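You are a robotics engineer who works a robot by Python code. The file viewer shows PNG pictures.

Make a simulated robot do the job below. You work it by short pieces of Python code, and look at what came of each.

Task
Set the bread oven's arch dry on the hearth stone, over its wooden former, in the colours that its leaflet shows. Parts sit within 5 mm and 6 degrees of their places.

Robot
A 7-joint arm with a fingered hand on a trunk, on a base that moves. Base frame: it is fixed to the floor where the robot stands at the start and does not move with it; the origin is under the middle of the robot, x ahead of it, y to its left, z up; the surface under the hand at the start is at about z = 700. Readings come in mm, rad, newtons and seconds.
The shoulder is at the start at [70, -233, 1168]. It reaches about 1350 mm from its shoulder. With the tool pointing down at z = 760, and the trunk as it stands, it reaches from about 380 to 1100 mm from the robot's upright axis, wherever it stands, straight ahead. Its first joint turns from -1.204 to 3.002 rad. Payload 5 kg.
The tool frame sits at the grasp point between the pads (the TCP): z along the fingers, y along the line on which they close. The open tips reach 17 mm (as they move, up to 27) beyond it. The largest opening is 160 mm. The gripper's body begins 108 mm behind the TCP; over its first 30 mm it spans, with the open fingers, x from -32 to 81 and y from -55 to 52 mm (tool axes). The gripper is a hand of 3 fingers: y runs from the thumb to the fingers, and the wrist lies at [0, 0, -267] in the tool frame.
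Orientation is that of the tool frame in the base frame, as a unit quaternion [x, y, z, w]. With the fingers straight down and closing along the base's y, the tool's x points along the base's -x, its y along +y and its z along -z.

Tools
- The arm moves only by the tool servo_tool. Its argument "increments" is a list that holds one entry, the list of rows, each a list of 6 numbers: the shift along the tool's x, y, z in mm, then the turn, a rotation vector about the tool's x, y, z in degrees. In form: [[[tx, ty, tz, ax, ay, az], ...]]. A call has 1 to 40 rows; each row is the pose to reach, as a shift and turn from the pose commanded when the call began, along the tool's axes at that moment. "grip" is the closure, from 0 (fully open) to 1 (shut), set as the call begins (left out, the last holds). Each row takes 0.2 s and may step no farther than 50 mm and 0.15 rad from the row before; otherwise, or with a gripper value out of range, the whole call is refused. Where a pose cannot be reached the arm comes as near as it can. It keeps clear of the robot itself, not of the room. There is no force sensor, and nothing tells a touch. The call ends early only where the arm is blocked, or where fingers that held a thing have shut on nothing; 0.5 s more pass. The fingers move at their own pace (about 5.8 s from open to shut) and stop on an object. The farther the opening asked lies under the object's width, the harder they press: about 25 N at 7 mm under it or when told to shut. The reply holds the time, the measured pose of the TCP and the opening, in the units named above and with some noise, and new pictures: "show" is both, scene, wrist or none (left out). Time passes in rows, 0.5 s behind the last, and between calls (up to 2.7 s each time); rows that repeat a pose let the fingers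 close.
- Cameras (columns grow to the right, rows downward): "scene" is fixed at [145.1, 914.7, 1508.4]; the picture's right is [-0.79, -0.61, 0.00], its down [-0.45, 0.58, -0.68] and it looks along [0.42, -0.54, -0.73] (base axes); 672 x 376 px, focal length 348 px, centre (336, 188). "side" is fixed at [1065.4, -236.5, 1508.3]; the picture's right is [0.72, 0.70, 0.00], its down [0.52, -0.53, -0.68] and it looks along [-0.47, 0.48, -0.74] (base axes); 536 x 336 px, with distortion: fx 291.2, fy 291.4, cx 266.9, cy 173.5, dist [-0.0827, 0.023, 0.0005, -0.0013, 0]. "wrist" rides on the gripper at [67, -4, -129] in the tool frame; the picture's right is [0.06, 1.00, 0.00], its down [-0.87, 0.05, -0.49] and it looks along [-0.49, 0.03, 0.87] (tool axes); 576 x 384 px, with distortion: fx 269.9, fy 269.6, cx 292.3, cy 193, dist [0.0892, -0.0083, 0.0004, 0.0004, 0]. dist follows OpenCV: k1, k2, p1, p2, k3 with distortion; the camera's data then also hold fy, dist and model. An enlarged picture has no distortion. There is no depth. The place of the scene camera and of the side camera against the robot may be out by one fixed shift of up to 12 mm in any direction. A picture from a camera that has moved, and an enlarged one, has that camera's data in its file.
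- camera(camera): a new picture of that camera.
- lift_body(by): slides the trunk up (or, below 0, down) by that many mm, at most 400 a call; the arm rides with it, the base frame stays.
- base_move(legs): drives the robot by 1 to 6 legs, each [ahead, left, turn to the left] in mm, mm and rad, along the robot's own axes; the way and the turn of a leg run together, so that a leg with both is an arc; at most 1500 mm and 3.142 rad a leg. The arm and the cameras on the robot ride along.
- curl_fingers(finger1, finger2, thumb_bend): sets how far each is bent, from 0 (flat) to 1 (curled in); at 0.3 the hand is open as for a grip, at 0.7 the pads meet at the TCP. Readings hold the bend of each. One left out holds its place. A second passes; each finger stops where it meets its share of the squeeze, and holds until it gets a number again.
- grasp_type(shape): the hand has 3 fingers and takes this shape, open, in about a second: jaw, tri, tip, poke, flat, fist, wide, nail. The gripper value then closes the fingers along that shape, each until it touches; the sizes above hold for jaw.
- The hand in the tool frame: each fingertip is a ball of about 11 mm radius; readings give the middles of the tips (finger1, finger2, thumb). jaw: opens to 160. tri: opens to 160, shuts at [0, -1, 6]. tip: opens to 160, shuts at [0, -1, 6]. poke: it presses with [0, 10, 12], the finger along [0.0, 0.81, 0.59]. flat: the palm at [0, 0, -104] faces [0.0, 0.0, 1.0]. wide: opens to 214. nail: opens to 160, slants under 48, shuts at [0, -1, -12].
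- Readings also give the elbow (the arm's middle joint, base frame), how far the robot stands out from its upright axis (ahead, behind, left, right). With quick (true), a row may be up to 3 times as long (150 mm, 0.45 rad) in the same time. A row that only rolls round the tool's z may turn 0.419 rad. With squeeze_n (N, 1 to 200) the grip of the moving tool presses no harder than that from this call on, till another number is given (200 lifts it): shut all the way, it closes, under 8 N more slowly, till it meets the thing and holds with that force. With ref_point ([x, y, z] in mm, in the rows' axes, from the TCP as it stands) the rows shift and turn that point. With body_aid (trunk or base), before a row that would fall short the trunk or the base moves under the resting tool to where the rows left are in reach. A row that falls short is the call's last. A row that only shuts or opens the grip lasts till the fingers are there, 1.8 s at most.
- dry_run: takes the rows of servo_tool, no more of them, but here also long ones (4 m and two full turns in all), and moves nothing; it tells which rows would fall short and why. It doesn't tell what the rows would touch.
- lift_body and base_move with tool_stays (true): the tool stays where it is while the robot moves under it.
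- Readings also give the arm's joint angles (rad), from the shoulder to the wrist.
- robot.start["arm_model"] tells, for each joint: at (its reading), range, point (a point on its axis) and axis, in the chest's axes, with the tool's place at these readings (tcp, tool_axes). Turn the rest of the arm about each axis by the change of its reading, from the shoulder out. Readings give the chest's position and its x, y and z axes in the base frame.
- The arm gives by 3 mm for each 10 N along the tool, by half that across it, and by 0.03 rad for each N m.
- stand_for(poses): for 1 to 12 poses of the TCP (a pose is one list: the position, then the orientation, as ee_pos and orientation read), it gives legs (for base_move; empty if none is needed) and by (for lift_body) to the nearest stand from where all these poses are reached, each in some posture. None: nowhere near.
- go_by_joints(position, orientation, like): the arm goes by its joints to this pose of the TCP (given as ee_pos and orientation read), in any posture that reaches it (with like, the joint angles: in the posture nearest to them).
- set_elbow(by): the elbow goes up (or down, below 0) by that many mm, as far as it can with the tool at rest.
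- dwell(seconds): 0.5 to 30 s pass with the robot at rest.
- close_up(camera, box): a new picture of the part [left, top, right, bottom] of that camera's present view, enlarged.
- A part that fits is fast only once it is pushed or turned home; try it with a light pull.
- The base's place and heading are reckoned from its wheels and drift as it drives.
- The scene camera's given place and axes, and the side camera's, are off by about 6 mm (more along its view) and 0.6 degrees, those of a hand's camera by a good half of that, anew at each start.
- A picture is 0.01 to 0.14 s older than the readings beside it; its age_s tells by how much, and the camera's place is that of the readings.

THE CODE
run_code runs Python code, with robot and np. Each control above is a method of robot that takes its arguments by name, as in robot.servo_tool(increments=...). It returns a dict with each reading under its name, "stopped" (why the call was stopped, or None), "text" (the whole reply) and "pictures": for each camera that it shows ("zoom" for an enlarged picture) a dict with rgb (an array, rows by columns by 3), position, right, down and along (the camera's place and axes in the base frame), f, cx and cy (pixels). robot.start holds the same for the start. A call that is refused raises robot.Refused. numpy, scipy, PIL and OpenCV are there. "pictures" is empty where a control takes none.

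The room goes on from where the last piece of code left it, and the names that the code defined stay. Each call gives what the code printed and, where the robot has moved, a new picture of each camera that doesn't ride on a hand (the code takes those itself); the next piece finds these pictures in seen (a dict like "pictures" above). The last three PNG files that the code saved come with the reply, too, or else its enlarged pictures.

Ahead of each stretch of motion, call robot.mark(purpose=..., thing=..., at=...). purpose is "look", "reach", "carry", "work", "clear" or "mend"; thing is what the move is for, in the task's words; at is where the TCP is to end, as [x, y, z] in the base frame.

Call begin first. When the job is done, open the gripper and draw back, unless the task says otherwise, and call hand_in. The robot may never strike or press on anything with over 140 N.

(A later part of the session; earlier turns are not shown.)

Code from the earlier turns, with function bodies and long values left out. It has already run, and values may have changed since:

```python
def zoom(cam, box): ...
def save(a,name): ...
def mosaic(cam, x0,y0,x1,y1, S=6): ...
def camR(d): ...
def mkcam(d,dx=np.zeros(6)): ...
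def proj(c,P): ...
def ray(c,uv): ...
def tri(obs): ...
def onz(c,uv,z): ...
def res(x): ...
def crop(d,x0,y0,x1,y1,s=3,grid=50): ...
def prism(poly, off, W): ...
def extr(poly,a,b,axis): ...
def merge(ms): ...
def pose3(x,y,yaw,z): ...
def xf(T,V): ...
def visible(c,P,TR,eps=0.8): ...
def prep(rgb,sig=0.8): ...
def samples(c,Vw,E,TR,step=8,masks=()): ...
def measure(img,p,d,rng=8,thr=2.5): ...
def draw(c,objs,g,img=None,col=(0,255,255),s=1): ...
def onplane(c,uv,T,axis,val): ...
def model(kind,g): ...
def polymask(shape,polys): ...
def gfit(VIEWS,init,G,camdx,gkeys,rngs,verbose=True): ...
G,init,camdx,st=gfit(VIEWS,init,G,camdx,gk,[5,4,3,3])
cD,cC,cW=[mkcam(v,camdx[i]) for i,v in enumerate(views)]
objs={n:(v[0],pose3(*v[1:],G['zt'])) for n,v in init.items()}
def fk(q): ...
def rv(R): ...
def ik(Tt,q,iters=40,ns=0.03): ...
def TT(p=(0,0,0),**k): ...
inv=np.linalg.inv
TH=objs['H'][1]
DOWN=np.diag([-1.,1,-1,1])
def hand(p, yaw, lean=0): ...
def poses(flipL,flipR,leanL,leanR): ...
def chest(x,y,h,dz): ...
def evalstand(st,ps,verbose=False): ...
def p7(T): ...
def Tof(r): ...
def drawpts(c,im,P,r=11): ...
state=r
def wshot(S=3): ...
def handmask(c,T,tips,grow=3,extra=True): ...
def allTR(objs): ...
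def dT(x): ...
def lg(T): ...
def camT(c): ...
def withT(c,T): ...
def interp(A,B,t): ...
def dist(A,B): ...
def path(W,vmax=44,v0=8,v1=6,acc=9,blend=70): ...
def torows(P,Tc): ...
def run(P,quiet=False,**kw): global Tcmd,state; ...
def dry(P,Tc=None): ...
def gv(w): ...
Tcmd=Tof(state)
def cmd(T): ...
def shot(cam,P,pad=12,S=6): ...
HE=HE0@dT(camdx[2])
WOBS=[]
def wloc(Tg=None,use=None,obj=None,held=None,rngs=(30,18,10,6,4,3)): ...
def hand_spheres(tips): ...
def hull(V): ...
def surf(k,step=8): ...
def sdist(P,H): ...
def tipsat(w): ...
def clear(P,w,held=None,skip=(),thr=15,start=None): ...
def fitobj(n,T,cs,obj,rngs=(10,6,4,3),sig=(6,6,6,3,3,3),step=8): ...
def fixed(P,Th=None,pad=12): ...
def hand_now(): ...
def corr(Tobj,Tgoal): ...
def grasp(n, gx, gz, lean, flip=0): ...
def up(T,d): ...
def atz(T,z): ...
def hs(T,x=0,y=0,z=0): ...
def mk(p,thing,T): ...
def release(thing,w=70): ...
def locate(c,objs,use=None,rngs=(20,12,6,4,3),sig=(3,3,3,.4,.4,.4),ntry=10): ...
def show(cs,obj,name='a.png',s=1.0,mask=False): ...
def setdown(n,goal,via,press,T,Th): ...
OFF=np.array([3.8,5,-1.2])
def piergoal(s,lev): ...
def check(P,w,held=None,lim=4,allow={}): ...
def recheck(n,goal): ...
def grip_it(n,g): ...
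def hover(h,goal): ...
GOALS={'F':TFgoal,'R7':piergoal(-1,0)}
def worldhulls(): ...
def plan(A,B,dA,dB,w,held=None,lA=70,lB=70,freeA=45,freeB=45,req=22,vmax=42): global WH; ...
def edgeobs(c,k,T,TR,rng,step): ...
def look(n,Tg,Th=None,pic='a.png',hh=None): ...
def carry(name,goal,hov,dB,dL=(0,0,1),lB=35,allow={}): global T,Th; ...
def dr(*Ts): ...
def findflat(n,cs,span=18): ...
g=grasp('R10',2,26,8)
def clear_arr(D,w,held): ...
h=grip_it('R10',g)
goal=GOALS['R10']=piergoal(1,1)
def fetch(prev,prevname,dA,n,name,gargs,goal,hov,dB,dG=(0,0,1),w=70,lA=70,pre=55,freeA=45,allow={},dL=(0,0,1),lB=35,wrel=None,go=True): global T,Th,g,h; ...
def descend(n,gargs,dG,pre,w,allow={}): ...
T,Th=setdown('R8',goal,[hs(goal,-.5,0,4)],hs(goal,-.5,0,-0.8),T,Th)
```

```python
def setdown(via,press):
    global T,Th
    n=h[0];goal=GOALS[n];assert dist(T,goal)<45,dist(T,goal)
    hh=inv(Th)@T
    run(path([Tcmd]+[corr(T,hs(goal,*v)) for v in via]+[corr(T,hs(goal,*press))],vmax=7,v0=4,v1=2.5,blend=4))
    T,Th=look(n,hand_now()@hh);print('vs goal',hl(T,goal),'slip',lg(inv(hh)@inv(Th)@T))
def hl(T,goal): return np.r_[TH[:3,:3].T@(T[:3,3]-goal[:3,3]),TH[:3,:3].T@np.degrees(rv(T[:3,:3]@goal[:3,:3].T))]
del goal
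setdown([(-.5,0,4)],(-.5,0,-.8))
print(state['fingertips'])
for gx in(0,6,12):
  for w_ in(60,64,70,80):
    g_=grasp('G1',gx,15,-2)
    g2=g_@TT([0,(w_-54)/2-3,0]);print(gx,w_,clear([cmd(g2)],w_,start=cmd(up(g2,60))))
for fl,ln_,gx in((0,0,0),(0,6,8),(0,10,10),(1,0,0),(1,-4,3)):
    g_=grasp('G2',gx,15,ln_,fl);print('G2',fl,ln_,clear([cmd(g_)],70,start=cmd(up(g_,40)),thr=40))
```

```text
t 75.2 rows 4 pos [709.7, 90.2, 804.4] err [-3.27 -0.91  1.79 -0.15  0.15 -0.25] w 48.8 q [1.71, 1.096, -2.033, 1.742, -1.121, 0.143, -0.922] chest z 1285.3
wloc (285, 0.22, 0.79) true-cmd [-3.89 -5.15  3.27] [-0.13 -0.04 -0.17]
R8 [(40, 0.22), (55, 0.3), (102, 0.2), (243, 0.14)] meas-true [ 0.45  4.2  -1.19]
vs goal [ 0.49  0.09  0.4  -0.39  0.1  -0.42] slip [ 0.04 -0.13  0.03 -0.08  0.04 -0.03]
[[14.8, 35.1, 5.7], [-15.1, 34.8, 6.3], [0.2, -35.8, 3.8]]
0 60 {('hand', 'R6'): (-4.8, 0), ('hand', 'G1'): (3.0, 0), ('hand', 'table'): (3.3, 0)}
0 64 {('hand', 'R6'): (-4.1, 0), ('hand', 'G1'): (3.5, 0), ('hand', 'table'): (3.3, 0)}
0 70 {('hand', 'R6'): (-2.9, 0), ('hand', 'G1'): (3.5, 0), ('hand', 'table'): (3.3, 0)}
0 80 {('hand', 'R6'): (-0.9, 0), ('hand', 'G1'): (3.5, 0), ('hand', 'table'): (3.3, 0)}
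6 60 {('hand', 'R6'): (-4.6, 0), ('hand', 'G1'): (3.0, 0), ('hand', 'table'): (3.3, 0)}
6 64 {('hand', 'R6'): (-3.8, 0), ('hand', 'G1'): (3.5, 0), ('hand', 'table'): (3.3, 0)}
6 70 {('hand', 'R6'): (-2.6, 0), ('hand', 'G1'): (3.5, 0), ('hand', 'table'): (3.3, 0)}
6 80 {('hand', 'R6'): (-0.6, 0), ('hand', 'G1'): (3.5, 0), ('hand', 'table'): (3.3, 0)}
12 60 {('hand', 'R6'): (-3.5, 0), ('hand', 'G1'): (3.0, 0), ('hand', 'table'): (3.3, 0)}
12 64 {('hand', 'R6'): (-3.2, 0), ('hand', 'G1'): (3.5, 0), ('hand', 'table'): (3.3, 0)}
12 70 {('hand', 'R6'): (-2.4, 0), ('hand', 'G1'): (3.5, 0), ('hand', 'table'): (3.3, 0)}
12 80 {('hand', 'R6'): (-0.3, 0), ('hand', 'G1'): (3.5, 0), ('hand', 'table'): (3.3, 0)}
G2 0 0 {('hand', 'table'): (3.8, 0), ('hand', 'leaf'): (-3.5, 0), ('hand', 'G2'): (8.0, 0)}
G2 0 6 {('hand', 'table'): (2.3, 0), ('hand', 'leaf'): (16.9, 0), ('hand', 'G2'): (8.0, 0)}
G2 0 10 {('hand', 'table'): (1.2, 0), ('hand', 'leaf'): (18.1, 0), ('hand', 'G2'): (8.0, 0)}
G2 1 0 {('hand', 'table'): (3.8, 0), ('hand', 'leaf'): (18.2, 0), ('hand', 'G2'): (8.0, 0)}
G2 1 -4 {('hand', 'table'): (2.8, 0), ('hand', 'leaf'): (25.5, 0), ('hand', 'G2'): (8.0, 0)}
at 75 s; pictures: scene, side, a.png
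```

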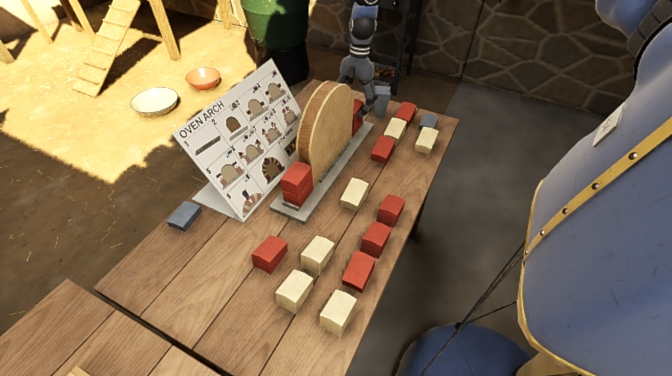

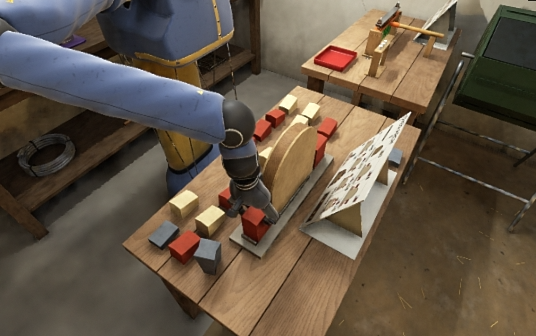

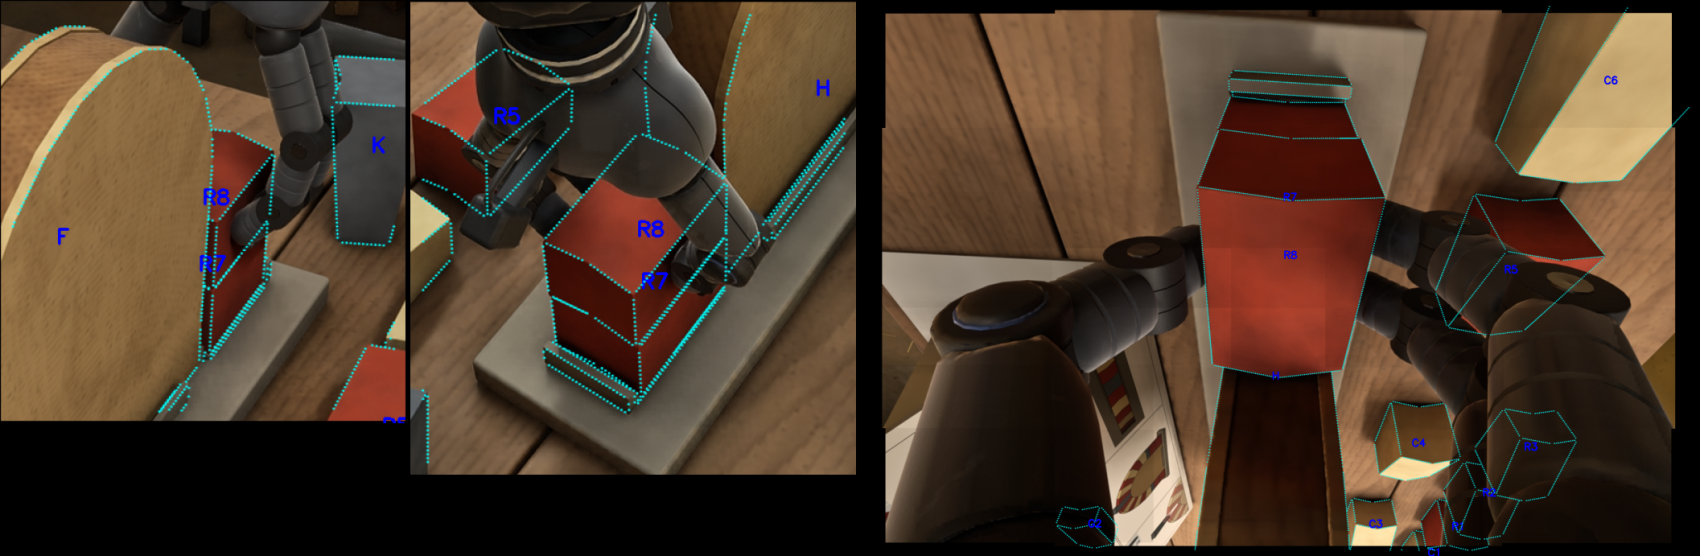

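```python
def grasp(n,gx,gz,lean,flip=0,gy=0):
    T=objs[n][1];back=180 if T[:3,0]@np.array([0.3,1,0])<0 else 0
    return T@TT([gx,0,gz])@TT(z=back+180*flip)@TT(y=lean)@DOWN@TT([0,gy,-6])
import inspect
def hand_spheres(tips):
    S=[]
    for i,t in enumerate(np.array(tips,float)):
        sg=1 if i<2 else -1;x=(15,-15,0)[i];ty=abs(t[1])
        sl=np.radians(np.interp(ty,[11,47,91],[48,24,-10] if i<2 else [33,13.3,-12]))
        j3=np.array([x,t[1]+sg*28.5*np.sin(sl),t[2]-28.5*np.cos(sl)]);b=np.array([x*1.1,sg*36,-113.])
        j2=np.array([x,sg*np.interp(ty,[11,31,47,70,91],[52,63,70,72,70]),-59.5])
        for p,q,r0,r1 in((t,j3,11,12.5),(j3,j2,12.5,14),(j2,b,15,15)):
            for u in np.linspace(0,1,6):S.append([*(p*(1-u)+q*u),r0*(1-u)+r1*u])
    for y in(-26,0,24):S+=[[0,y,-132,29]]
    S+=[[0,0,-165,36],[0,0,-200,36],[0,0,-235,32],[0,0,-267,45],[0,0,-310,45],[0,0,-355,50],[-43,0,-136,11],[-43,0,-155,11],[70,-4,-140,15],[77,-4,-153,15],[48,-4,-148,12]]
    return np.array(S)
OFF=np.array([3.2,5.3,-1.0]);MOFF=np.array([1.2,3.2,0])
ga=(1,14,0,0,14);g=grasp('G1',*ga);print(clear([cmd(g)],90,start=cmd(up(g,60))))
g0=grasp('G1',1,14,0);h_=('G1',inv(g0)@objs['G1'][1]);gp_=cmd(piergoal(-1,2)@inv(h_[1]));print(clear([gp_],70,h_,start=hs(gp_,-15,0,40),thr=30))
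P=plan(Tcmd,cmd(up(g,42)),[-.3,0,1],[0,0,1],70,lB=45,freeB=30);check(P,70);print(clear(P[-6:],90,start=P[-7]))
release('red pier brick');mk('reach','grey impost brick',cmd(g));run(P,grip=gv(90))
Tp=recheck('R8',GOALS['R8'])
Tw,cw=wloc(hand_now(),use=[m for m in objs if m!='F'],rngs=(20,10,5,3));print(lg(inv(up(g,42))@Tw),state['fingertips'])
im=draw(cw,objs,G);drawpts(cw,im,xf(Tw,np.array(state['fingertips'])));save(im,'a.png')
```

```text
{('hand', 'R6'): (1.3, 0), ('hand', 'G1'): (4.5, 0), ('hand', 'table'): (2.8, 0)}
{('hand', 'F'): (15.9, 0), ('held', 'R8'): (0.1, 0), ('held', 'F'): (3.0, 0), ('hand', 'R8'): (7.4, 0)}
plan [10.  0. 20. 20. 20.  0.] 414
15 {('hand', 'R8'): (7.4, 1)} every row is in reach
{('hand', 'R6'): (9.1, 5)}
t 77.1 rows 1 pos [709.8, 89.0, 803.0] err [-3.17 -2.11  0.39 -0.15  0.15 -0.25] w 70.1 q [1.705, 1.094, -2.033, 1.738, -1.119, 0.143, -0.923] chest z 1285.2
t 80.4 rows 15 pos [497.9, -126.4, 762.9] err [-2.13 -2.3   1.26 -0.09  0.07  0.17] w 88.6 q [1.733, 1.581, -2.107, 2.03, -1.234, -0.171, -1.199] chest z 1286.9
recheck R8 [(42, 0.48), (96, 0.23)] vs goal [ 0.49 -0.09  0.31 -0.1   0.07 -0.18] moved [-0.   -0.18 -0.09  0.29 -0.04  0.24]
wloc (376, 0.44, 0.78) true-cmd [-4.23 -6.25  0.94] [-0.08  0.01  0.2 ]
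[ 0.68  1.22  0.06 -0.02  0.07 -0.2 ] [[15.0, 55.2, 6.3], [-15.5, 55.0, 5.5], [-0.1, -57.4, 4.6]]
at 80 s; pictures: scene, side, a.png
```

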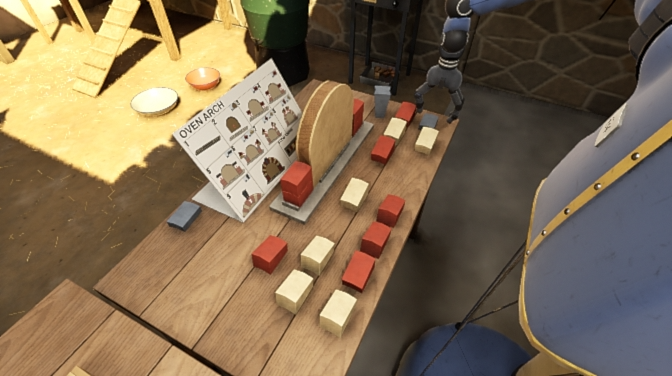

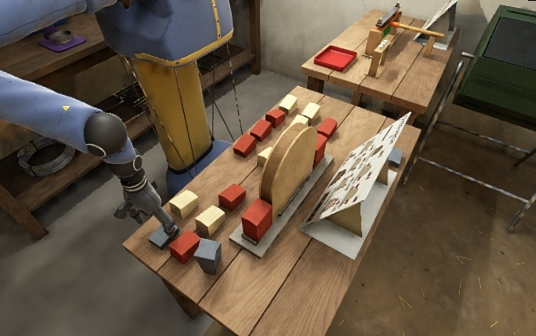

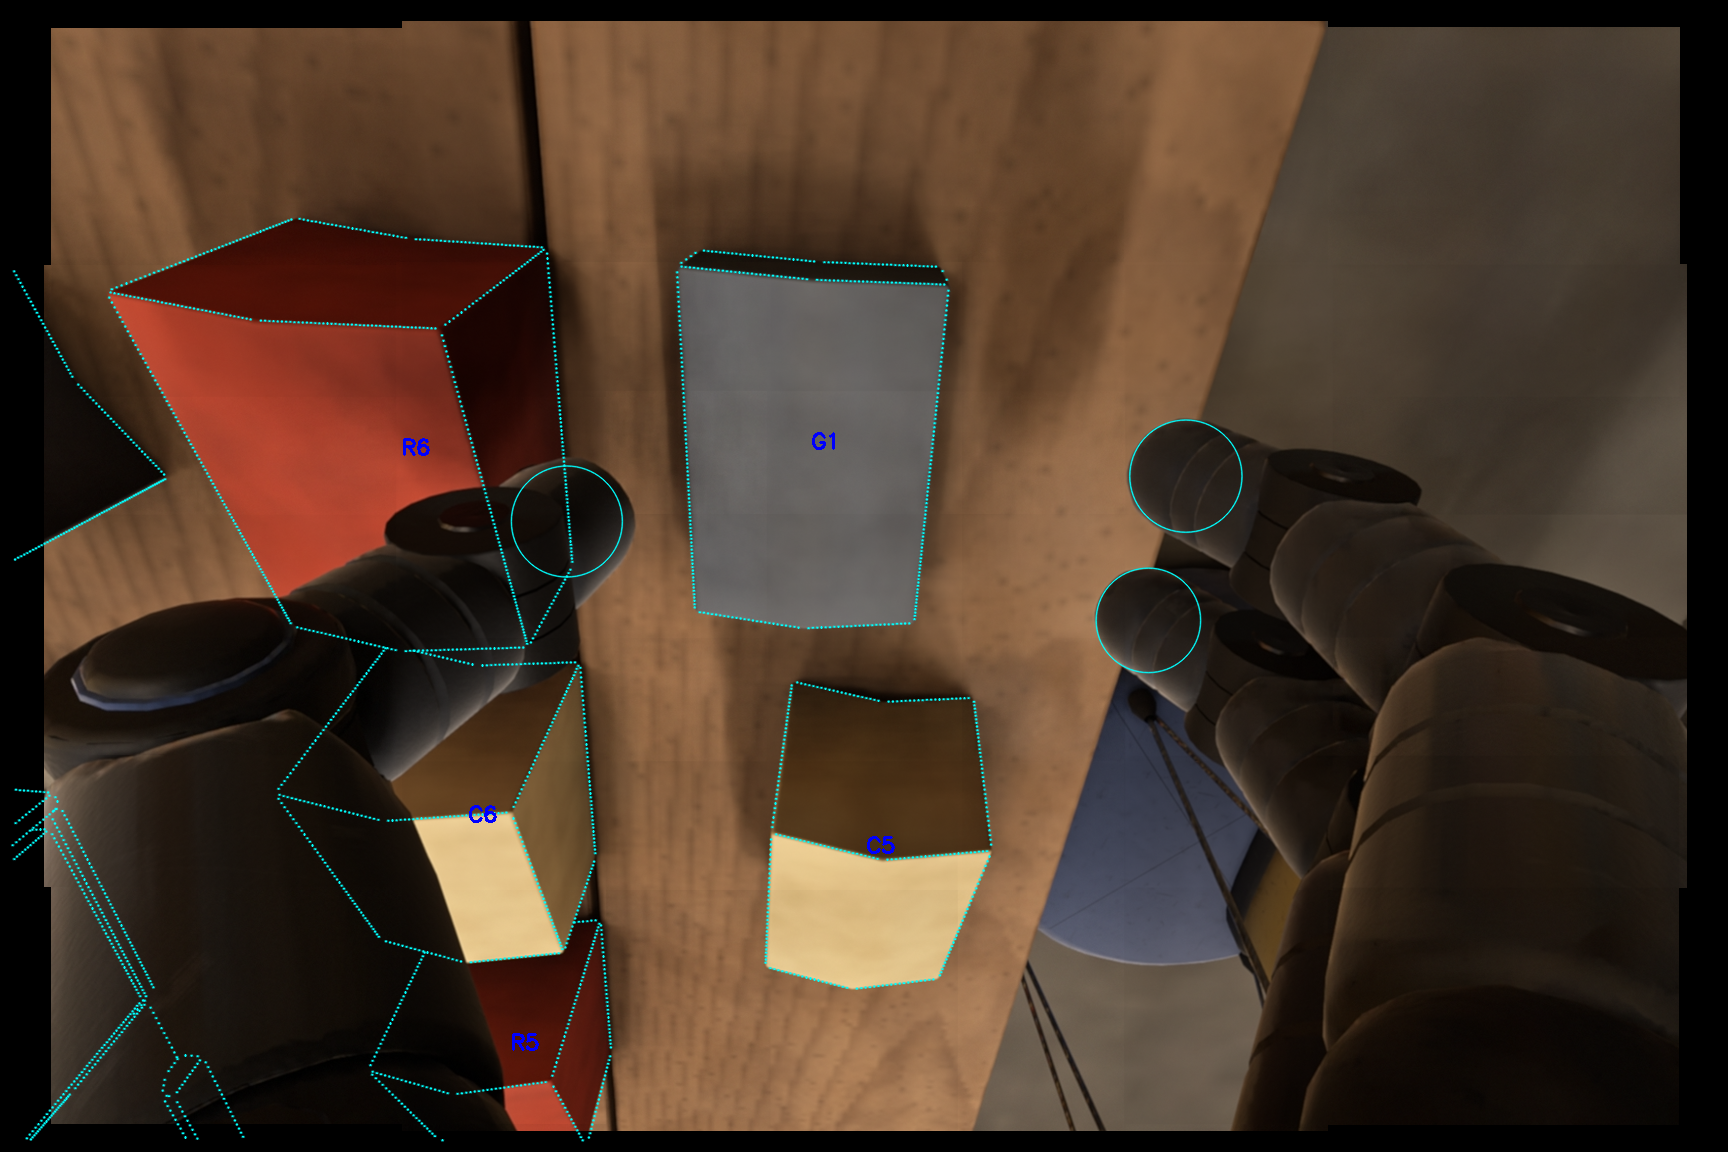

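```python
run(path([Tcmd,up(Tcmd,-42)],vmax=12,v0=6,v1=4))
Tw,cw=wloc(hand_now(),use=[m for m in objs if m!='F'],rngs=(20,10,5,3));e=lg(inv(g)@Tw);print(e,state['fingertips'])
assert np.abs(e).max()<3.5
run([Tcmd,Tcmd],grip=1,squeeze_n=25);print(state['fingertips'])
Tw,cw=wloc(Tw,use=[m for m in objs if m not in('F','G1')],rngs=(10,5,3));cw['k']=2
hh=inv(Tw)@objs['G1'][1];hh[1,3]=0
T,stt,sd=fitobj('G1',Tw@hh,[cw],objs,rngs=(14,8,4,3));print('in hand',stt,lg(inv(objs['G1'][1])@T));objs['G1']=('I',T);h=('G1',inv(Tw)@T)
save(draw(cw,objs,G),'a.png')
```

```text
t 81.7 rows 5 pos [496.4, -125.0, 719.0] err [-3.63 -0.9  -0.64 -0.09  0.07  0.17] w 88.6 q [1.662, 1.548, -2.14, 1.995, -1.129, -0.195, -1.216] chest z 1286.9
wloc (322, 0.44, 0.79) true-cmd [-5.55 -6.23  1.  ] [-0.17  0.11  0.18]
[ 0.36  2.5  -0.   -0.15  0.14 -0.18] [[15.0, 55.2, 6.3], [-15.5, 55.0, 5.5], [-0.1, -57.4, 4.6]]
t 84.9 rows 2 pos [496.7, -124.7, 719.1] err [-3.33 -0.6  -0.54 -0.09  0.07  0.17] w 47.9 q [1.662, 1.55, -2.14, 1.995, -1.129, -0.195, -1.216] chest z 1286.9
[[14.8, 20.1, 5.4], [-15.4, 20.4, 6.1], [0.3, -51.4, 4.2]]
wloc (199, 0.4, 0.8) true-cmd [-5.31 -6.22  0.33] [-0.15 -0.04  0.14]
in hand [(107, 0.15)] [-0.24  3.27  0.42 -2.04  0.16 -0.16]
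at 85 s; pictures: scene, side, a.png
```

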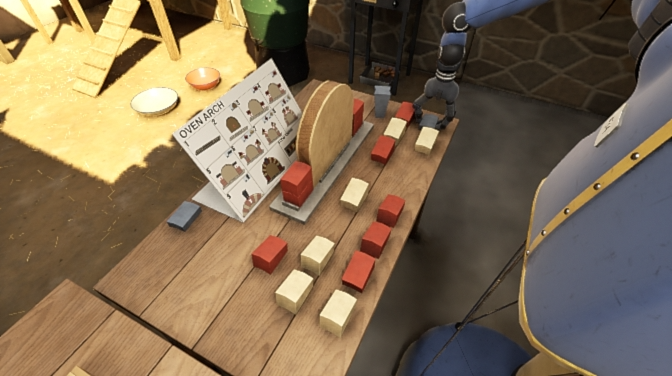

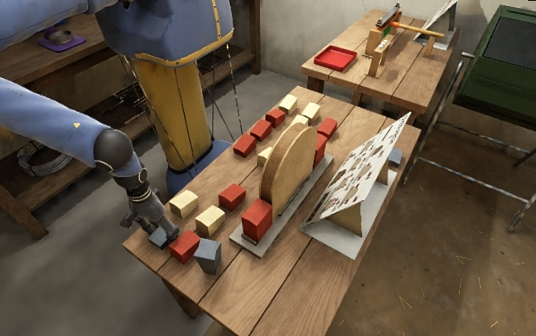

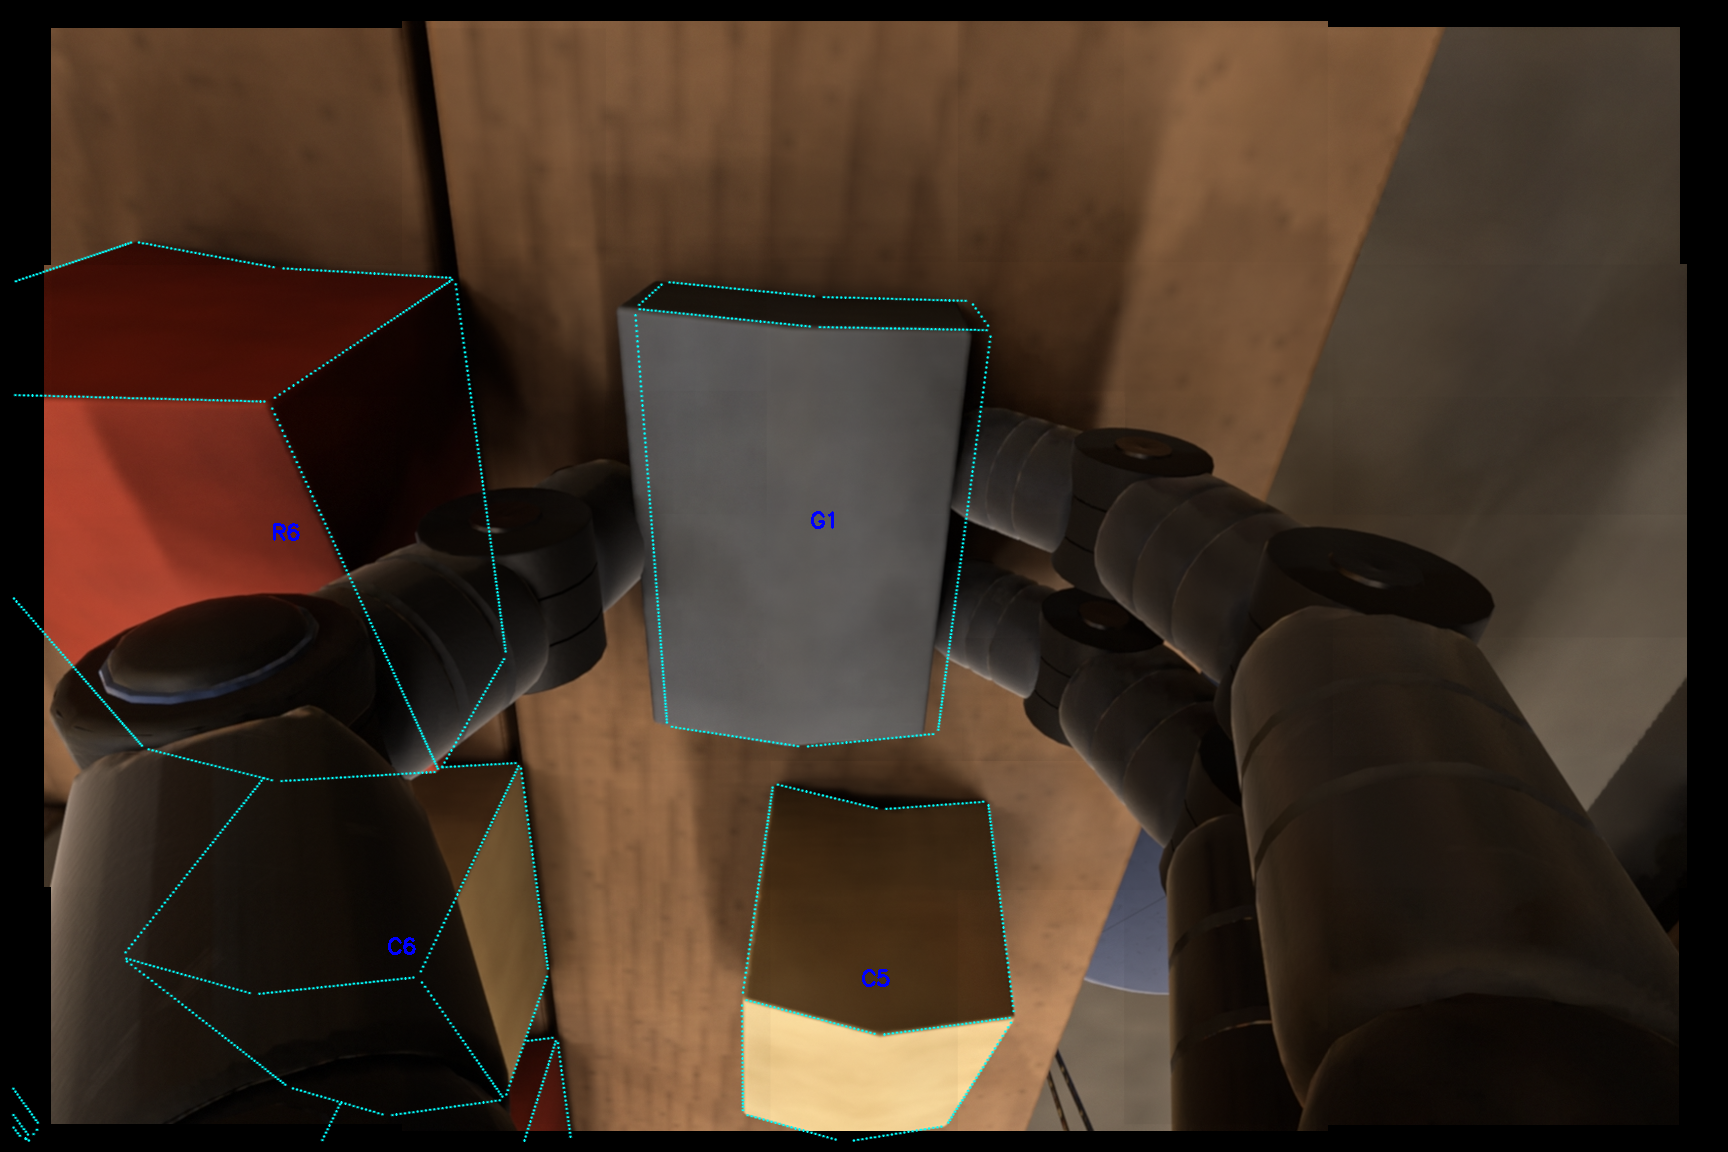

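```python
def midy():
    t=np.array(state['fingertips']);return (t[:2,1].mean()+t[2,1])/2
def grip_it(n,g,rows=1):
    Tw,cw=wloc(hand_now(),use=[m for m in objs if m!='F'],rngs=(20,10,5,3));e=lg(inv(g)@Tw);print('hand vs plan',e,'meas-true',Tof(state)[:3,3]-Tw[:3,3])
    assert np.abs(e[:3]).max()<6
    run([Tcmd]*rows,grip=1,squeeze_n=25);assert 46<state['gripper_width']<56
    d=wshot();cw=withT(mkcam(d),Tw@HE);cw['mask']=handmask(cw,Tw,state['fingertips']);cw['k']=2
    T,stt,sd=fitobj(n,objs[n][1],[cw],objs,rngs=(14,8,4,3));print('in hand',stt,lg(inv(objs[n][1])@T),'mid',midy(),(inv(Tw)@T)[1,3])
    return (n,inv(Tw)@T)
T0_=pose3(*init['G1'][1:],G['zt'])
T,stt,sd=fitobj('G1',T0_,[cw],objs,rngs=(8,4,3));print('in hand',stt,lg(inv(T0_)@T));objs['G1']=('I',T);h=('G1',inv(Tw)@T)
def tipsat(w):
    if w==52: return state['fingertips']
    return [[15,w/2+11,6.5],[-15,w/2+11,6.5],[0,-w/2-11.5,5.3]]
GOALS['G1']=up(piergoal(-1,2),0.3)
carry('grey impost brick',GOALS['G1'],(-5,0,12),[-.4,0,1],dL=(0,.1,1),allow={('hand','R6'):0,('hand','table'):0})
print(state['fingertips'],state['bend'])
```

```text
in hand [(168, 0.11)] [-0.16  1.05  0.25 -0.01  0.08 -0.13]
plan [20. 20. 10.  0. 50.  0.] 436
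15 {('hand', 'table'): (7.4, 0), ('hand', 'R6'): (4.7, 0), ('held', 'table'): (5.3, 0), ('held', 'F'): (7.6, 14), ('held', 'R8'): (12.1, 14)} every row is in reach
t 88.4 rows 15 pos [695.7, 84.3, 851.2] err [-2.75 -1.54 -0.13 -0.02  0.07  0.09] w 47.3 q [1.84, 1.051, -2.103, 1.843, -1.251, 0.044, -0.81] chest z 1287.1
wloc (302, 0.32, 0.8) true-cmd [-4.21 -5.42  1.28] [-0.03  0.04  0.17]
G1 [(25, 0.14), (59, 0.12), (109, 0.2), (265, 0.17)] meas-true [ 0.95  3.85 -0.86]
vs goal [-4.9   0.9  11.37 -0.09 -0.09  0.15] slip [ 0.05  0.3  -0.29 -0.35 -0.08 -0.02]
[[14.8, 20.1, 5.4], [-15.4, 20.4, 6.1], [0.2, -49.8, 4.6]] [0.65, 0.65, 0.51]
at 88 s; pictures: scene, side, a.png
```

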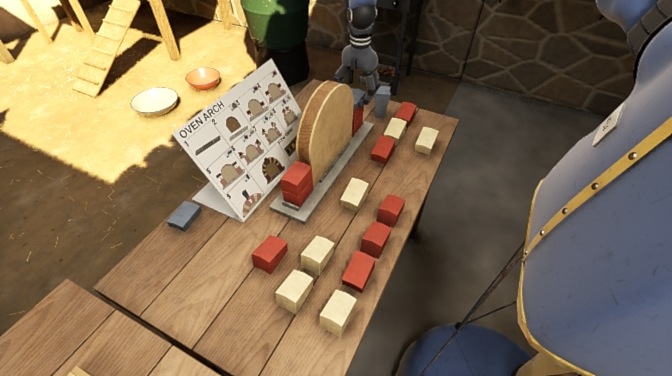

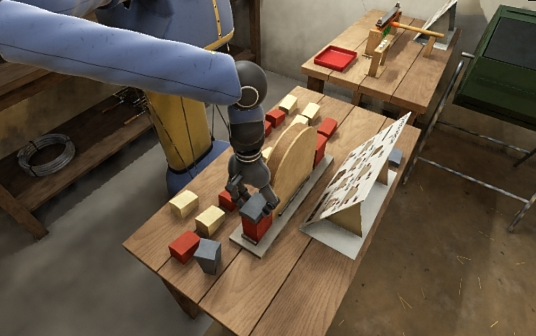

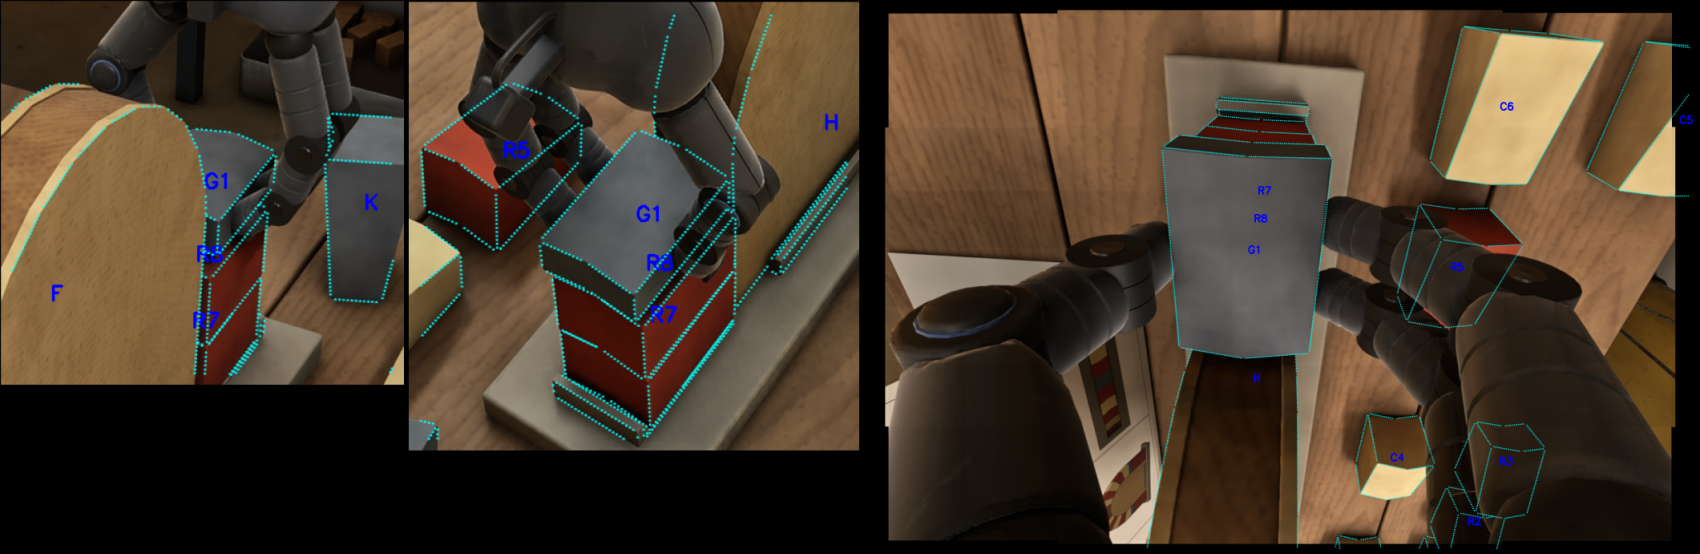

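```python
setdown([(-.5,0,4)],(-.5,0,-.8))
e=hl(T,GOALS['G1']);assert np.abs(e).max()<1.8
mk('clear','grey impost brick',hs(Tcmd,-8,0,45))
state=robot.curl_fingers(finger1=0.595,finger2=0.595,thumb_bend=0.455);print(state['fingertips'],state['bend'],state['gripper_width'])
T,Th=look('G1',T,Th);print(hl(T,GOALS['G1']))
```

```text
t 89.4 rows 3 pos [696.5, 87.1, 840.7] err [-2.03 -3.3   1.52  0.01 -0.08  0.24] w 47.3 q [1.82, 1.044, -2.103, 1.834, -1.236, 0.033, -0.808] chest z 1287.2
wloc (298, 0.33, 0.78) true-cmd [-2.78 -6.64  2.15] [ 0.11 -0.19  0.3 ]
G1 [(23, 0.14), (59, 0.1), (110, 0.2), (264, 0.16)] meas-true [ 0.29  3.3  -0.16]
vs goal [-1.92 -1.29  0.31 -0.28  0.    0.14] slip [-0.05 -0.07  0.09 -0.02  0.09  0.01]
Traceback (most recent call last):
  File "code47", line 3, in <module>
    e=hl(T,GOALS['G1']);assert np.abs(e).max()<1.8
                               ^^^^^^^^^^^^^^^^^^^
AssertionError
at 89 s; pictures: scene, side, a.png
```

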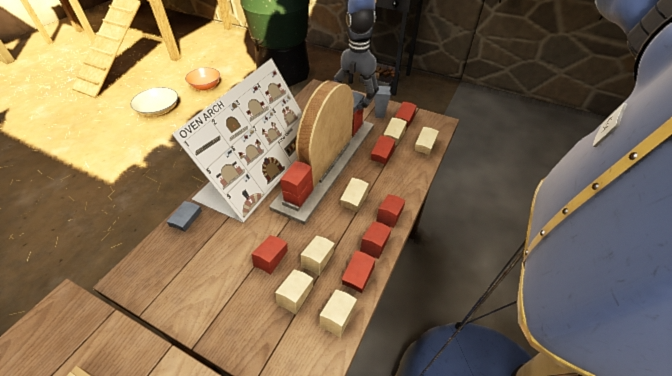

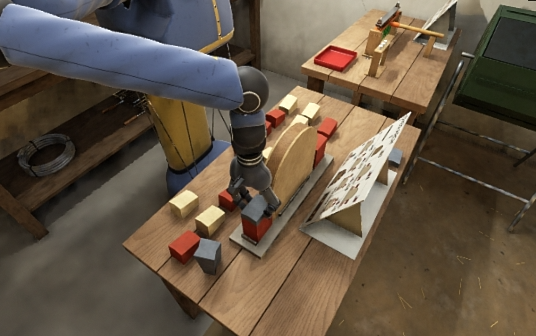

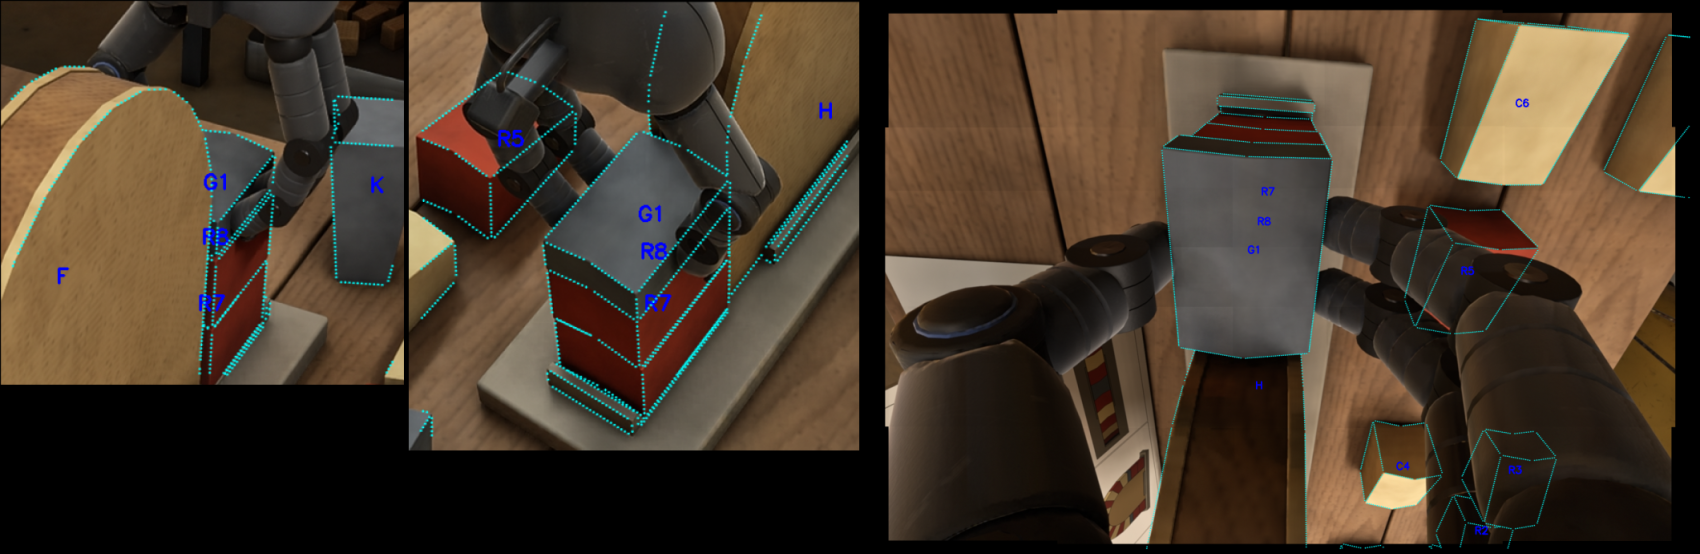

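```python
def nudge(d):
    global T,Th
    n=h[0];hh=inv(Th)@T
    run([hs(Tcmd,d[0],d[1],d[2]+0.8),hs(Tcmd,*d)])
    T,Th=look(n,hand_now()@hh);print('vs goal',hl(T,GOALS[n]))
nudge((1.6,1.3,0))
e=hl(T,GOALS['G1']);assert np.abs(e).max()<1.8
mk('clear','grey impost brick',hs(Tcmd,-8,0,45))
state=robot.curl_fingers(finger1=0.595,finger2=0.595,thumb_bend=0.455);print(state['fingertips'],state['bend'],state['gripper_width'])
T,Th=look('G1',T,Th);print(hl(T,GOALS['G1']))
```

```text
t 90.1 rows 2 pos [697.1, 89.9, 840.5] err [ 0.14 -1.83  1.32  0.16  0.09 -0.24] w 47.3 q [1.819, 1.042, -2.1, 1.84, -1.239, 0.033, -0.796] chest z 1287.2
wloc (296, 0.36, 0.76) true-cmd [-3.45 -5.48  2.32] [ 0.15 -0.07 -0.1 ]
G1 [(21, 0.31), (59, 0.15), (109, 0.12), (269, 0.28)] meas-true [ 3.17  3.74 -0.44]
vs goal [ 0.88  0.49  0.12 -0.41 -0.13 -0.26]
[[15.3, 33.0, 5.5], [-14.6, 32.9, 6.2], [-0.1, -63.4, 4.9]] [0.59, 0.59, 0.45] 82.2
wloc (306, 0.38, 0.77) true-cmd [-3.48 -5.79  1.62] [ 0.19 -0.04 -0.14]
G1 [(42, 0.22), (89, 0.13), (144, 0.12), (274, 0.21)] meas-true [ 2.84  3.76 -0.46]
[ 0.66 -0.61  0.16 -0.29 -0.2  -0.07]
at 91 s; pictures: scene, side, a.png
```

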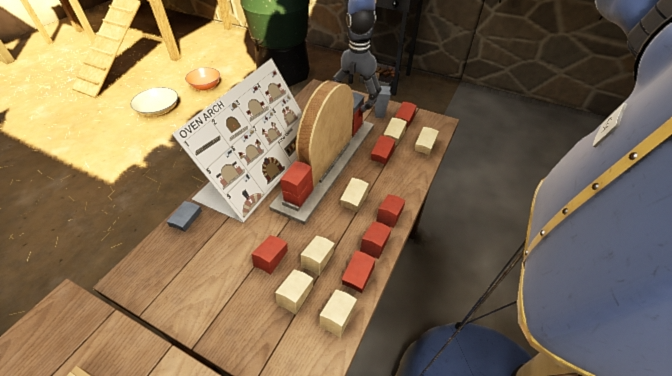

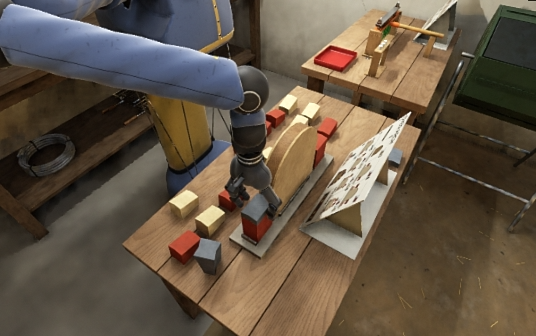

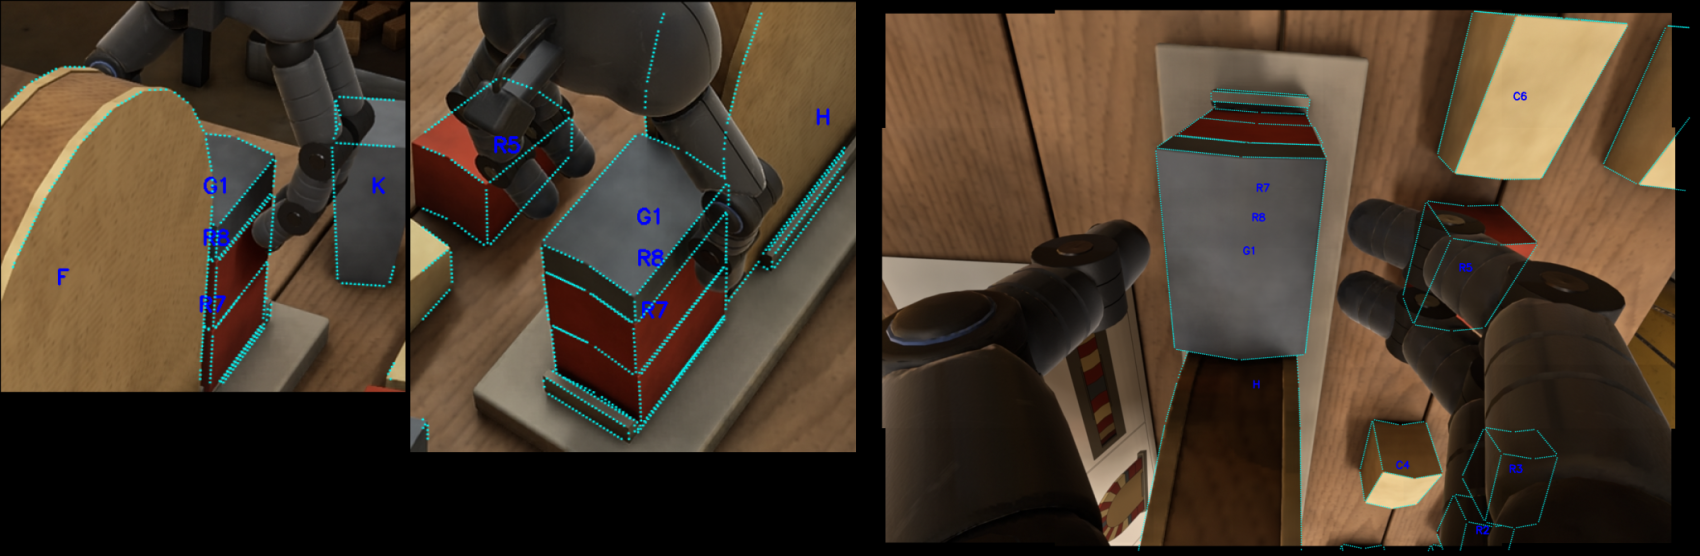

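```python
print(tri([(cD,(1706,422)),(cC,(74,383))]),onz(cC,(502,914),700.5),onz(cD,(1615,795),701),onz(cC,(191,774),701))
for ga,dG in(((8,15,7),(.5,0,1)),((10,15,7),(1,0,1)),((10,15,8),(.7,0,1))):
    g_=grasp('G2',*ga);pre=hs(g_,*(np.array(dG)*36))
    print(ga,clear(path([cmd(pre),cmd(g_)]),70,start=cmd(pre),thr=40))
    h_=('G2',inv(g_)@objs['G2'][1]);gp_=cmd(piergoal(1,2)@inv(h_[1]));print(clear([gp_],70,h_,start=hs(gp_,15,0,40),thr=30))
A=hs(Tcmd,-10,0,42)
P=plan(A,cmd(pre),[-.2,0,1],[1,0,.6],70,lA=10,lB=20,freeA=0,freeB=0)
print(len(P),clear(P,70,start=A,thr=40),dr(*[TT(-OFF)@p for p in [A]+P],g_))
print(np.array([xf(inv(TH),p[:3,3])[0] for p in P]))
```

```text
[861.97 628.96 966.  ] [715.16 599.8  700.5 ] [901.67 639.84 701.  ] [904.27 636.18 701.  ]
(8, 15, 7) {('hand', 'table'): (2.0, 3), ('hand', 'leaf'): (18.0, 0), ('hand', 'G2'): (6.8, 1)}
{('held', 'R10'): (0.0, 0), ('held', 'F'): (3.1, 0), ('hand', 'R10'): (8.3, 0), ('hand', 'F'): (25.6, 0)}
(10, 15, 7) {('hand', 'table'): (2.0, 4), ('hand', 'leaf'): (21.8, 4), ('hand', 'G2'): (5.6, 1)}
{('held', 'R10'): (0.0, 0), ('held', 'F'): (3.1, 0), ('hand', 'R10'): (8.3, 0), ('hand', 'F'): (27.6, 0)}
(10, 15, 8) {('hand', 'table'): (1.8, 3), ('hand', 'leaf'): (22.4, 1), ('hand', 'G2'): (6.3, 1)}
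{('held', 'R10'): (0.0, 0), ('held', 'F'): (3.1, 0), ('hand', 'R10'): (8.3, 0), ('hand', 'F'): (27.6, 0)}
plan [100. 120.  20.  50. 190.   0.] 1074
31 {('hand', 'G1'): (25.3, 0), ('hand', 'F'): (27.4, 0), ('hand', 'leaf'): (27.1, 19), ('hand', 'G2'): (16.6, 30), ('hand', 'table'): (37.8, 30)}  row 26, 27, 28, 29, 30, 31 (row 26: the arm would meet the robot's body; short by 34.0 mm and 0.0 rad; another posture of the arm reaches the last pose; with body_aid the r
[[-187.36   11.46  193.23]
 [-191.56   11.46  214.22]
 [-196.65   11.3   243.62]
 [-183.36    7.23  277.42]
 [-152.42    0.06  299.35]
 [-116.96   -7.69  313.02]
 [ -80.34  -15.53  323.28]
 [ -43.7   -23.38  333.41]
 [  -7.05  -31.23  343.54]
 [  29.88  -39.66  352.01]
 [  67.15  -49.12  357.26]
 [ 104.47  -59.61  359.12]
 [ 141.5   -71.07  357.37]
 [ 177.93  -83.38  352.12]
 [ 213.48  -96.4   343.58]
 [ 247.92 -110.    331.94]
 [ 281.05 -124.07  317.42]
 [ 312.85 -138.46  300.45]
 [ 343.29 -153.09  281.31]
 [ 372.44 -167.87  260.36]
 [ 401.04 -182.7   238.69]
 [ 429.65 -197.53  217.03]
 [ 458.2  -212.36  195.31]
 [ 485.   -227.52  171.7 ]
 [ 506.05 -243.2   143.29]
 [ 505.56 -256.36  108.54]
 [ 477.87 -258.49   86.34]
 [ 456.16 -258.49   73.31]
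 [ 442.13 -258.49   64.9 ]
 [ 433.07 -258.49   59.46]
 [ 427.21 -258.49   55.94]]
at 91 s; pictures: scene, side
```

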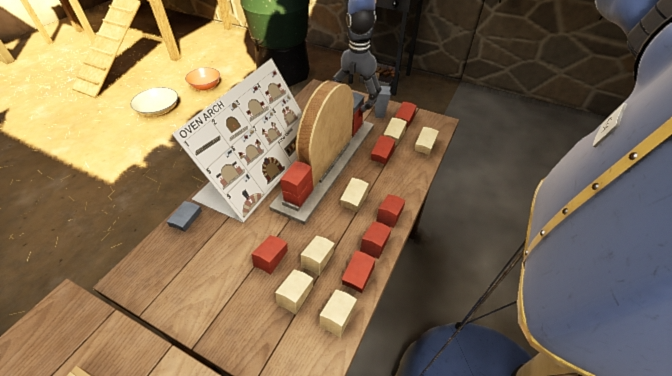

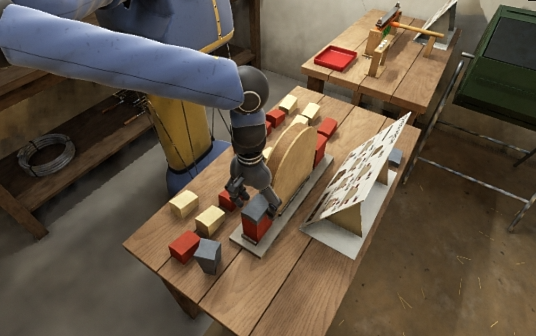

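```python
def HP(T,x,y,z):
    T=T.copy();T[:3,3]=xf(TH,[x,y,z])[0];return T
for ga in((10,15,5),(10,15,7)):
  for dx in(20,28):
    g_=grasp('G2',*ga);pre=hs(g_,dx*.55,0,36)
    P=path([A,cmd(HP(A,-200,0,350)),cmd(HP(interp(A,g_,.5),150,-70,350)),cmd(hs(g_,dx+5,60,290)),cmd(hs(g_,dx,0,120)),cmd(hs(g_,dx,0,65)),cmd(pre)],blend=[100,200,120,60,25],vmax=40)
    print(ga,dx,len(P),clear(P+[cmd(g_)],70,start=A,thr=40),dr(*[TT(-OFF)@p for p in [A]+P],g_))
```

```text
(10, 15, 5) 20 30 {('hand', 'G1'): (25.5, 0), ('hand', 'F'): (26.9, 0), ('hand', 'leaf'): (12.3, 28), ('hand', 'G2'): (7.2, 30), ('hand', 'table'): (2.5, 30)} ok
(10, 15, 5) 28 30 {('hand', 'G1'): (25.5, 0), ('hand', 'F'): (26.9, 0), ('hand', 'leaf'): (15.1, 29), ('hand', 'G2'): (6.9, 30), ('hand', 'table'): (2.5, 30)} ok
(10, 15, 7) 20 30 {('hand', 'G1'): (25.5, 0), ('hand', 'F'): (26.9, 0), ('hand', 'leaf'): (15.2, 29), ('hand', 'G2'): (7.2, 30), ('hand', 'table'): (2.0, 30)} ok
(10, 15, 7) 28 30 {('hand', 'G1'): (25.5, 0), ('hand', 'F'): (26.9, 0), ('hand', 'leaf'): (19.0, 29), ('hand', 'G2'): (6.9, 30), ('hand', 'table'): (2.0, 30)} ok
at 91 s; pictures: scene, side
```

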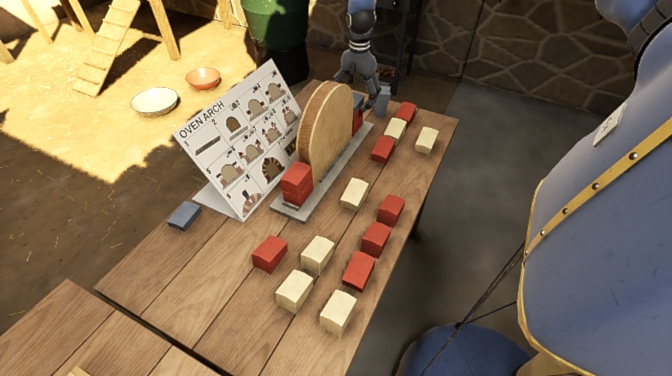

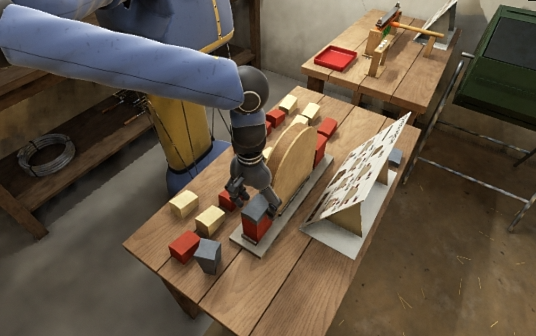

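```python
run(path([Tcmd,A],vmax=20,v1=14))
mk('reach','grey impost brick',cmd(g_));run(P,grip=gv(72))
recheck('G1',GOALS['G1'])
Tw,cw=wloc(hand_now(),use=[m for m in objs if m!='F'],rngs=(20,10,5,3));cw['k']=2;print(lg(inv(pre)@Tw),state['fingertips'],Tof(state)[:3,3]-Tw[:3,3])
cs=fixed(xf(Tw,np.array([[0,0,60],[90,0,-160],[-60,0,-160]])),pad=22)
for c in cs:drawpts(c,c['rgb'],xf(Tw,np.array(state['fingertips'])))
show(cs+[cw],objs)
```

```text
t 92.3 rows 3 pos [697.6, 81.1, 880.6] err [-1.21 -0.8  -0.58  0.16  0.09 -0.24] w 81.9 q [1.881, 1.058, -2.094, 1.848, -1.293, 0.073, -0.805] chest z 1286.9
t 99.3 rows 30 pos [850.7, 722.0, 756.5] err [-1.8  -1.63 -0.1   0.1   0.07 -0.03] w 71.9 q [1.548, -0.311, -2.405, 0.548, -1.154, 0.588, -0.688] chest z 1286.8
recheck G1 [(35, 0.2), (84, 0.11)] vs goal [ 0.63 -0.76  0.32 -0.48 -0.08 -0.12] moved [-0.03 -0.15  0.17 -0.19  0.13 -0.05]
wloc (88, 0.23, 0.91) true-cmd [-1.74 -2.69  0.18] [-0.13  0.15 -0.04]
[-2.15 -2.16  0.56 -0.19  0.08  0.02] [[14.3, 45.7, 6.6], [-14.7, 46.1, 7.1], [0.6, -47.8, 5.6]] [-0.06  1.06 -0.28]
at 99 s; pictures: scene, side, a.png
```

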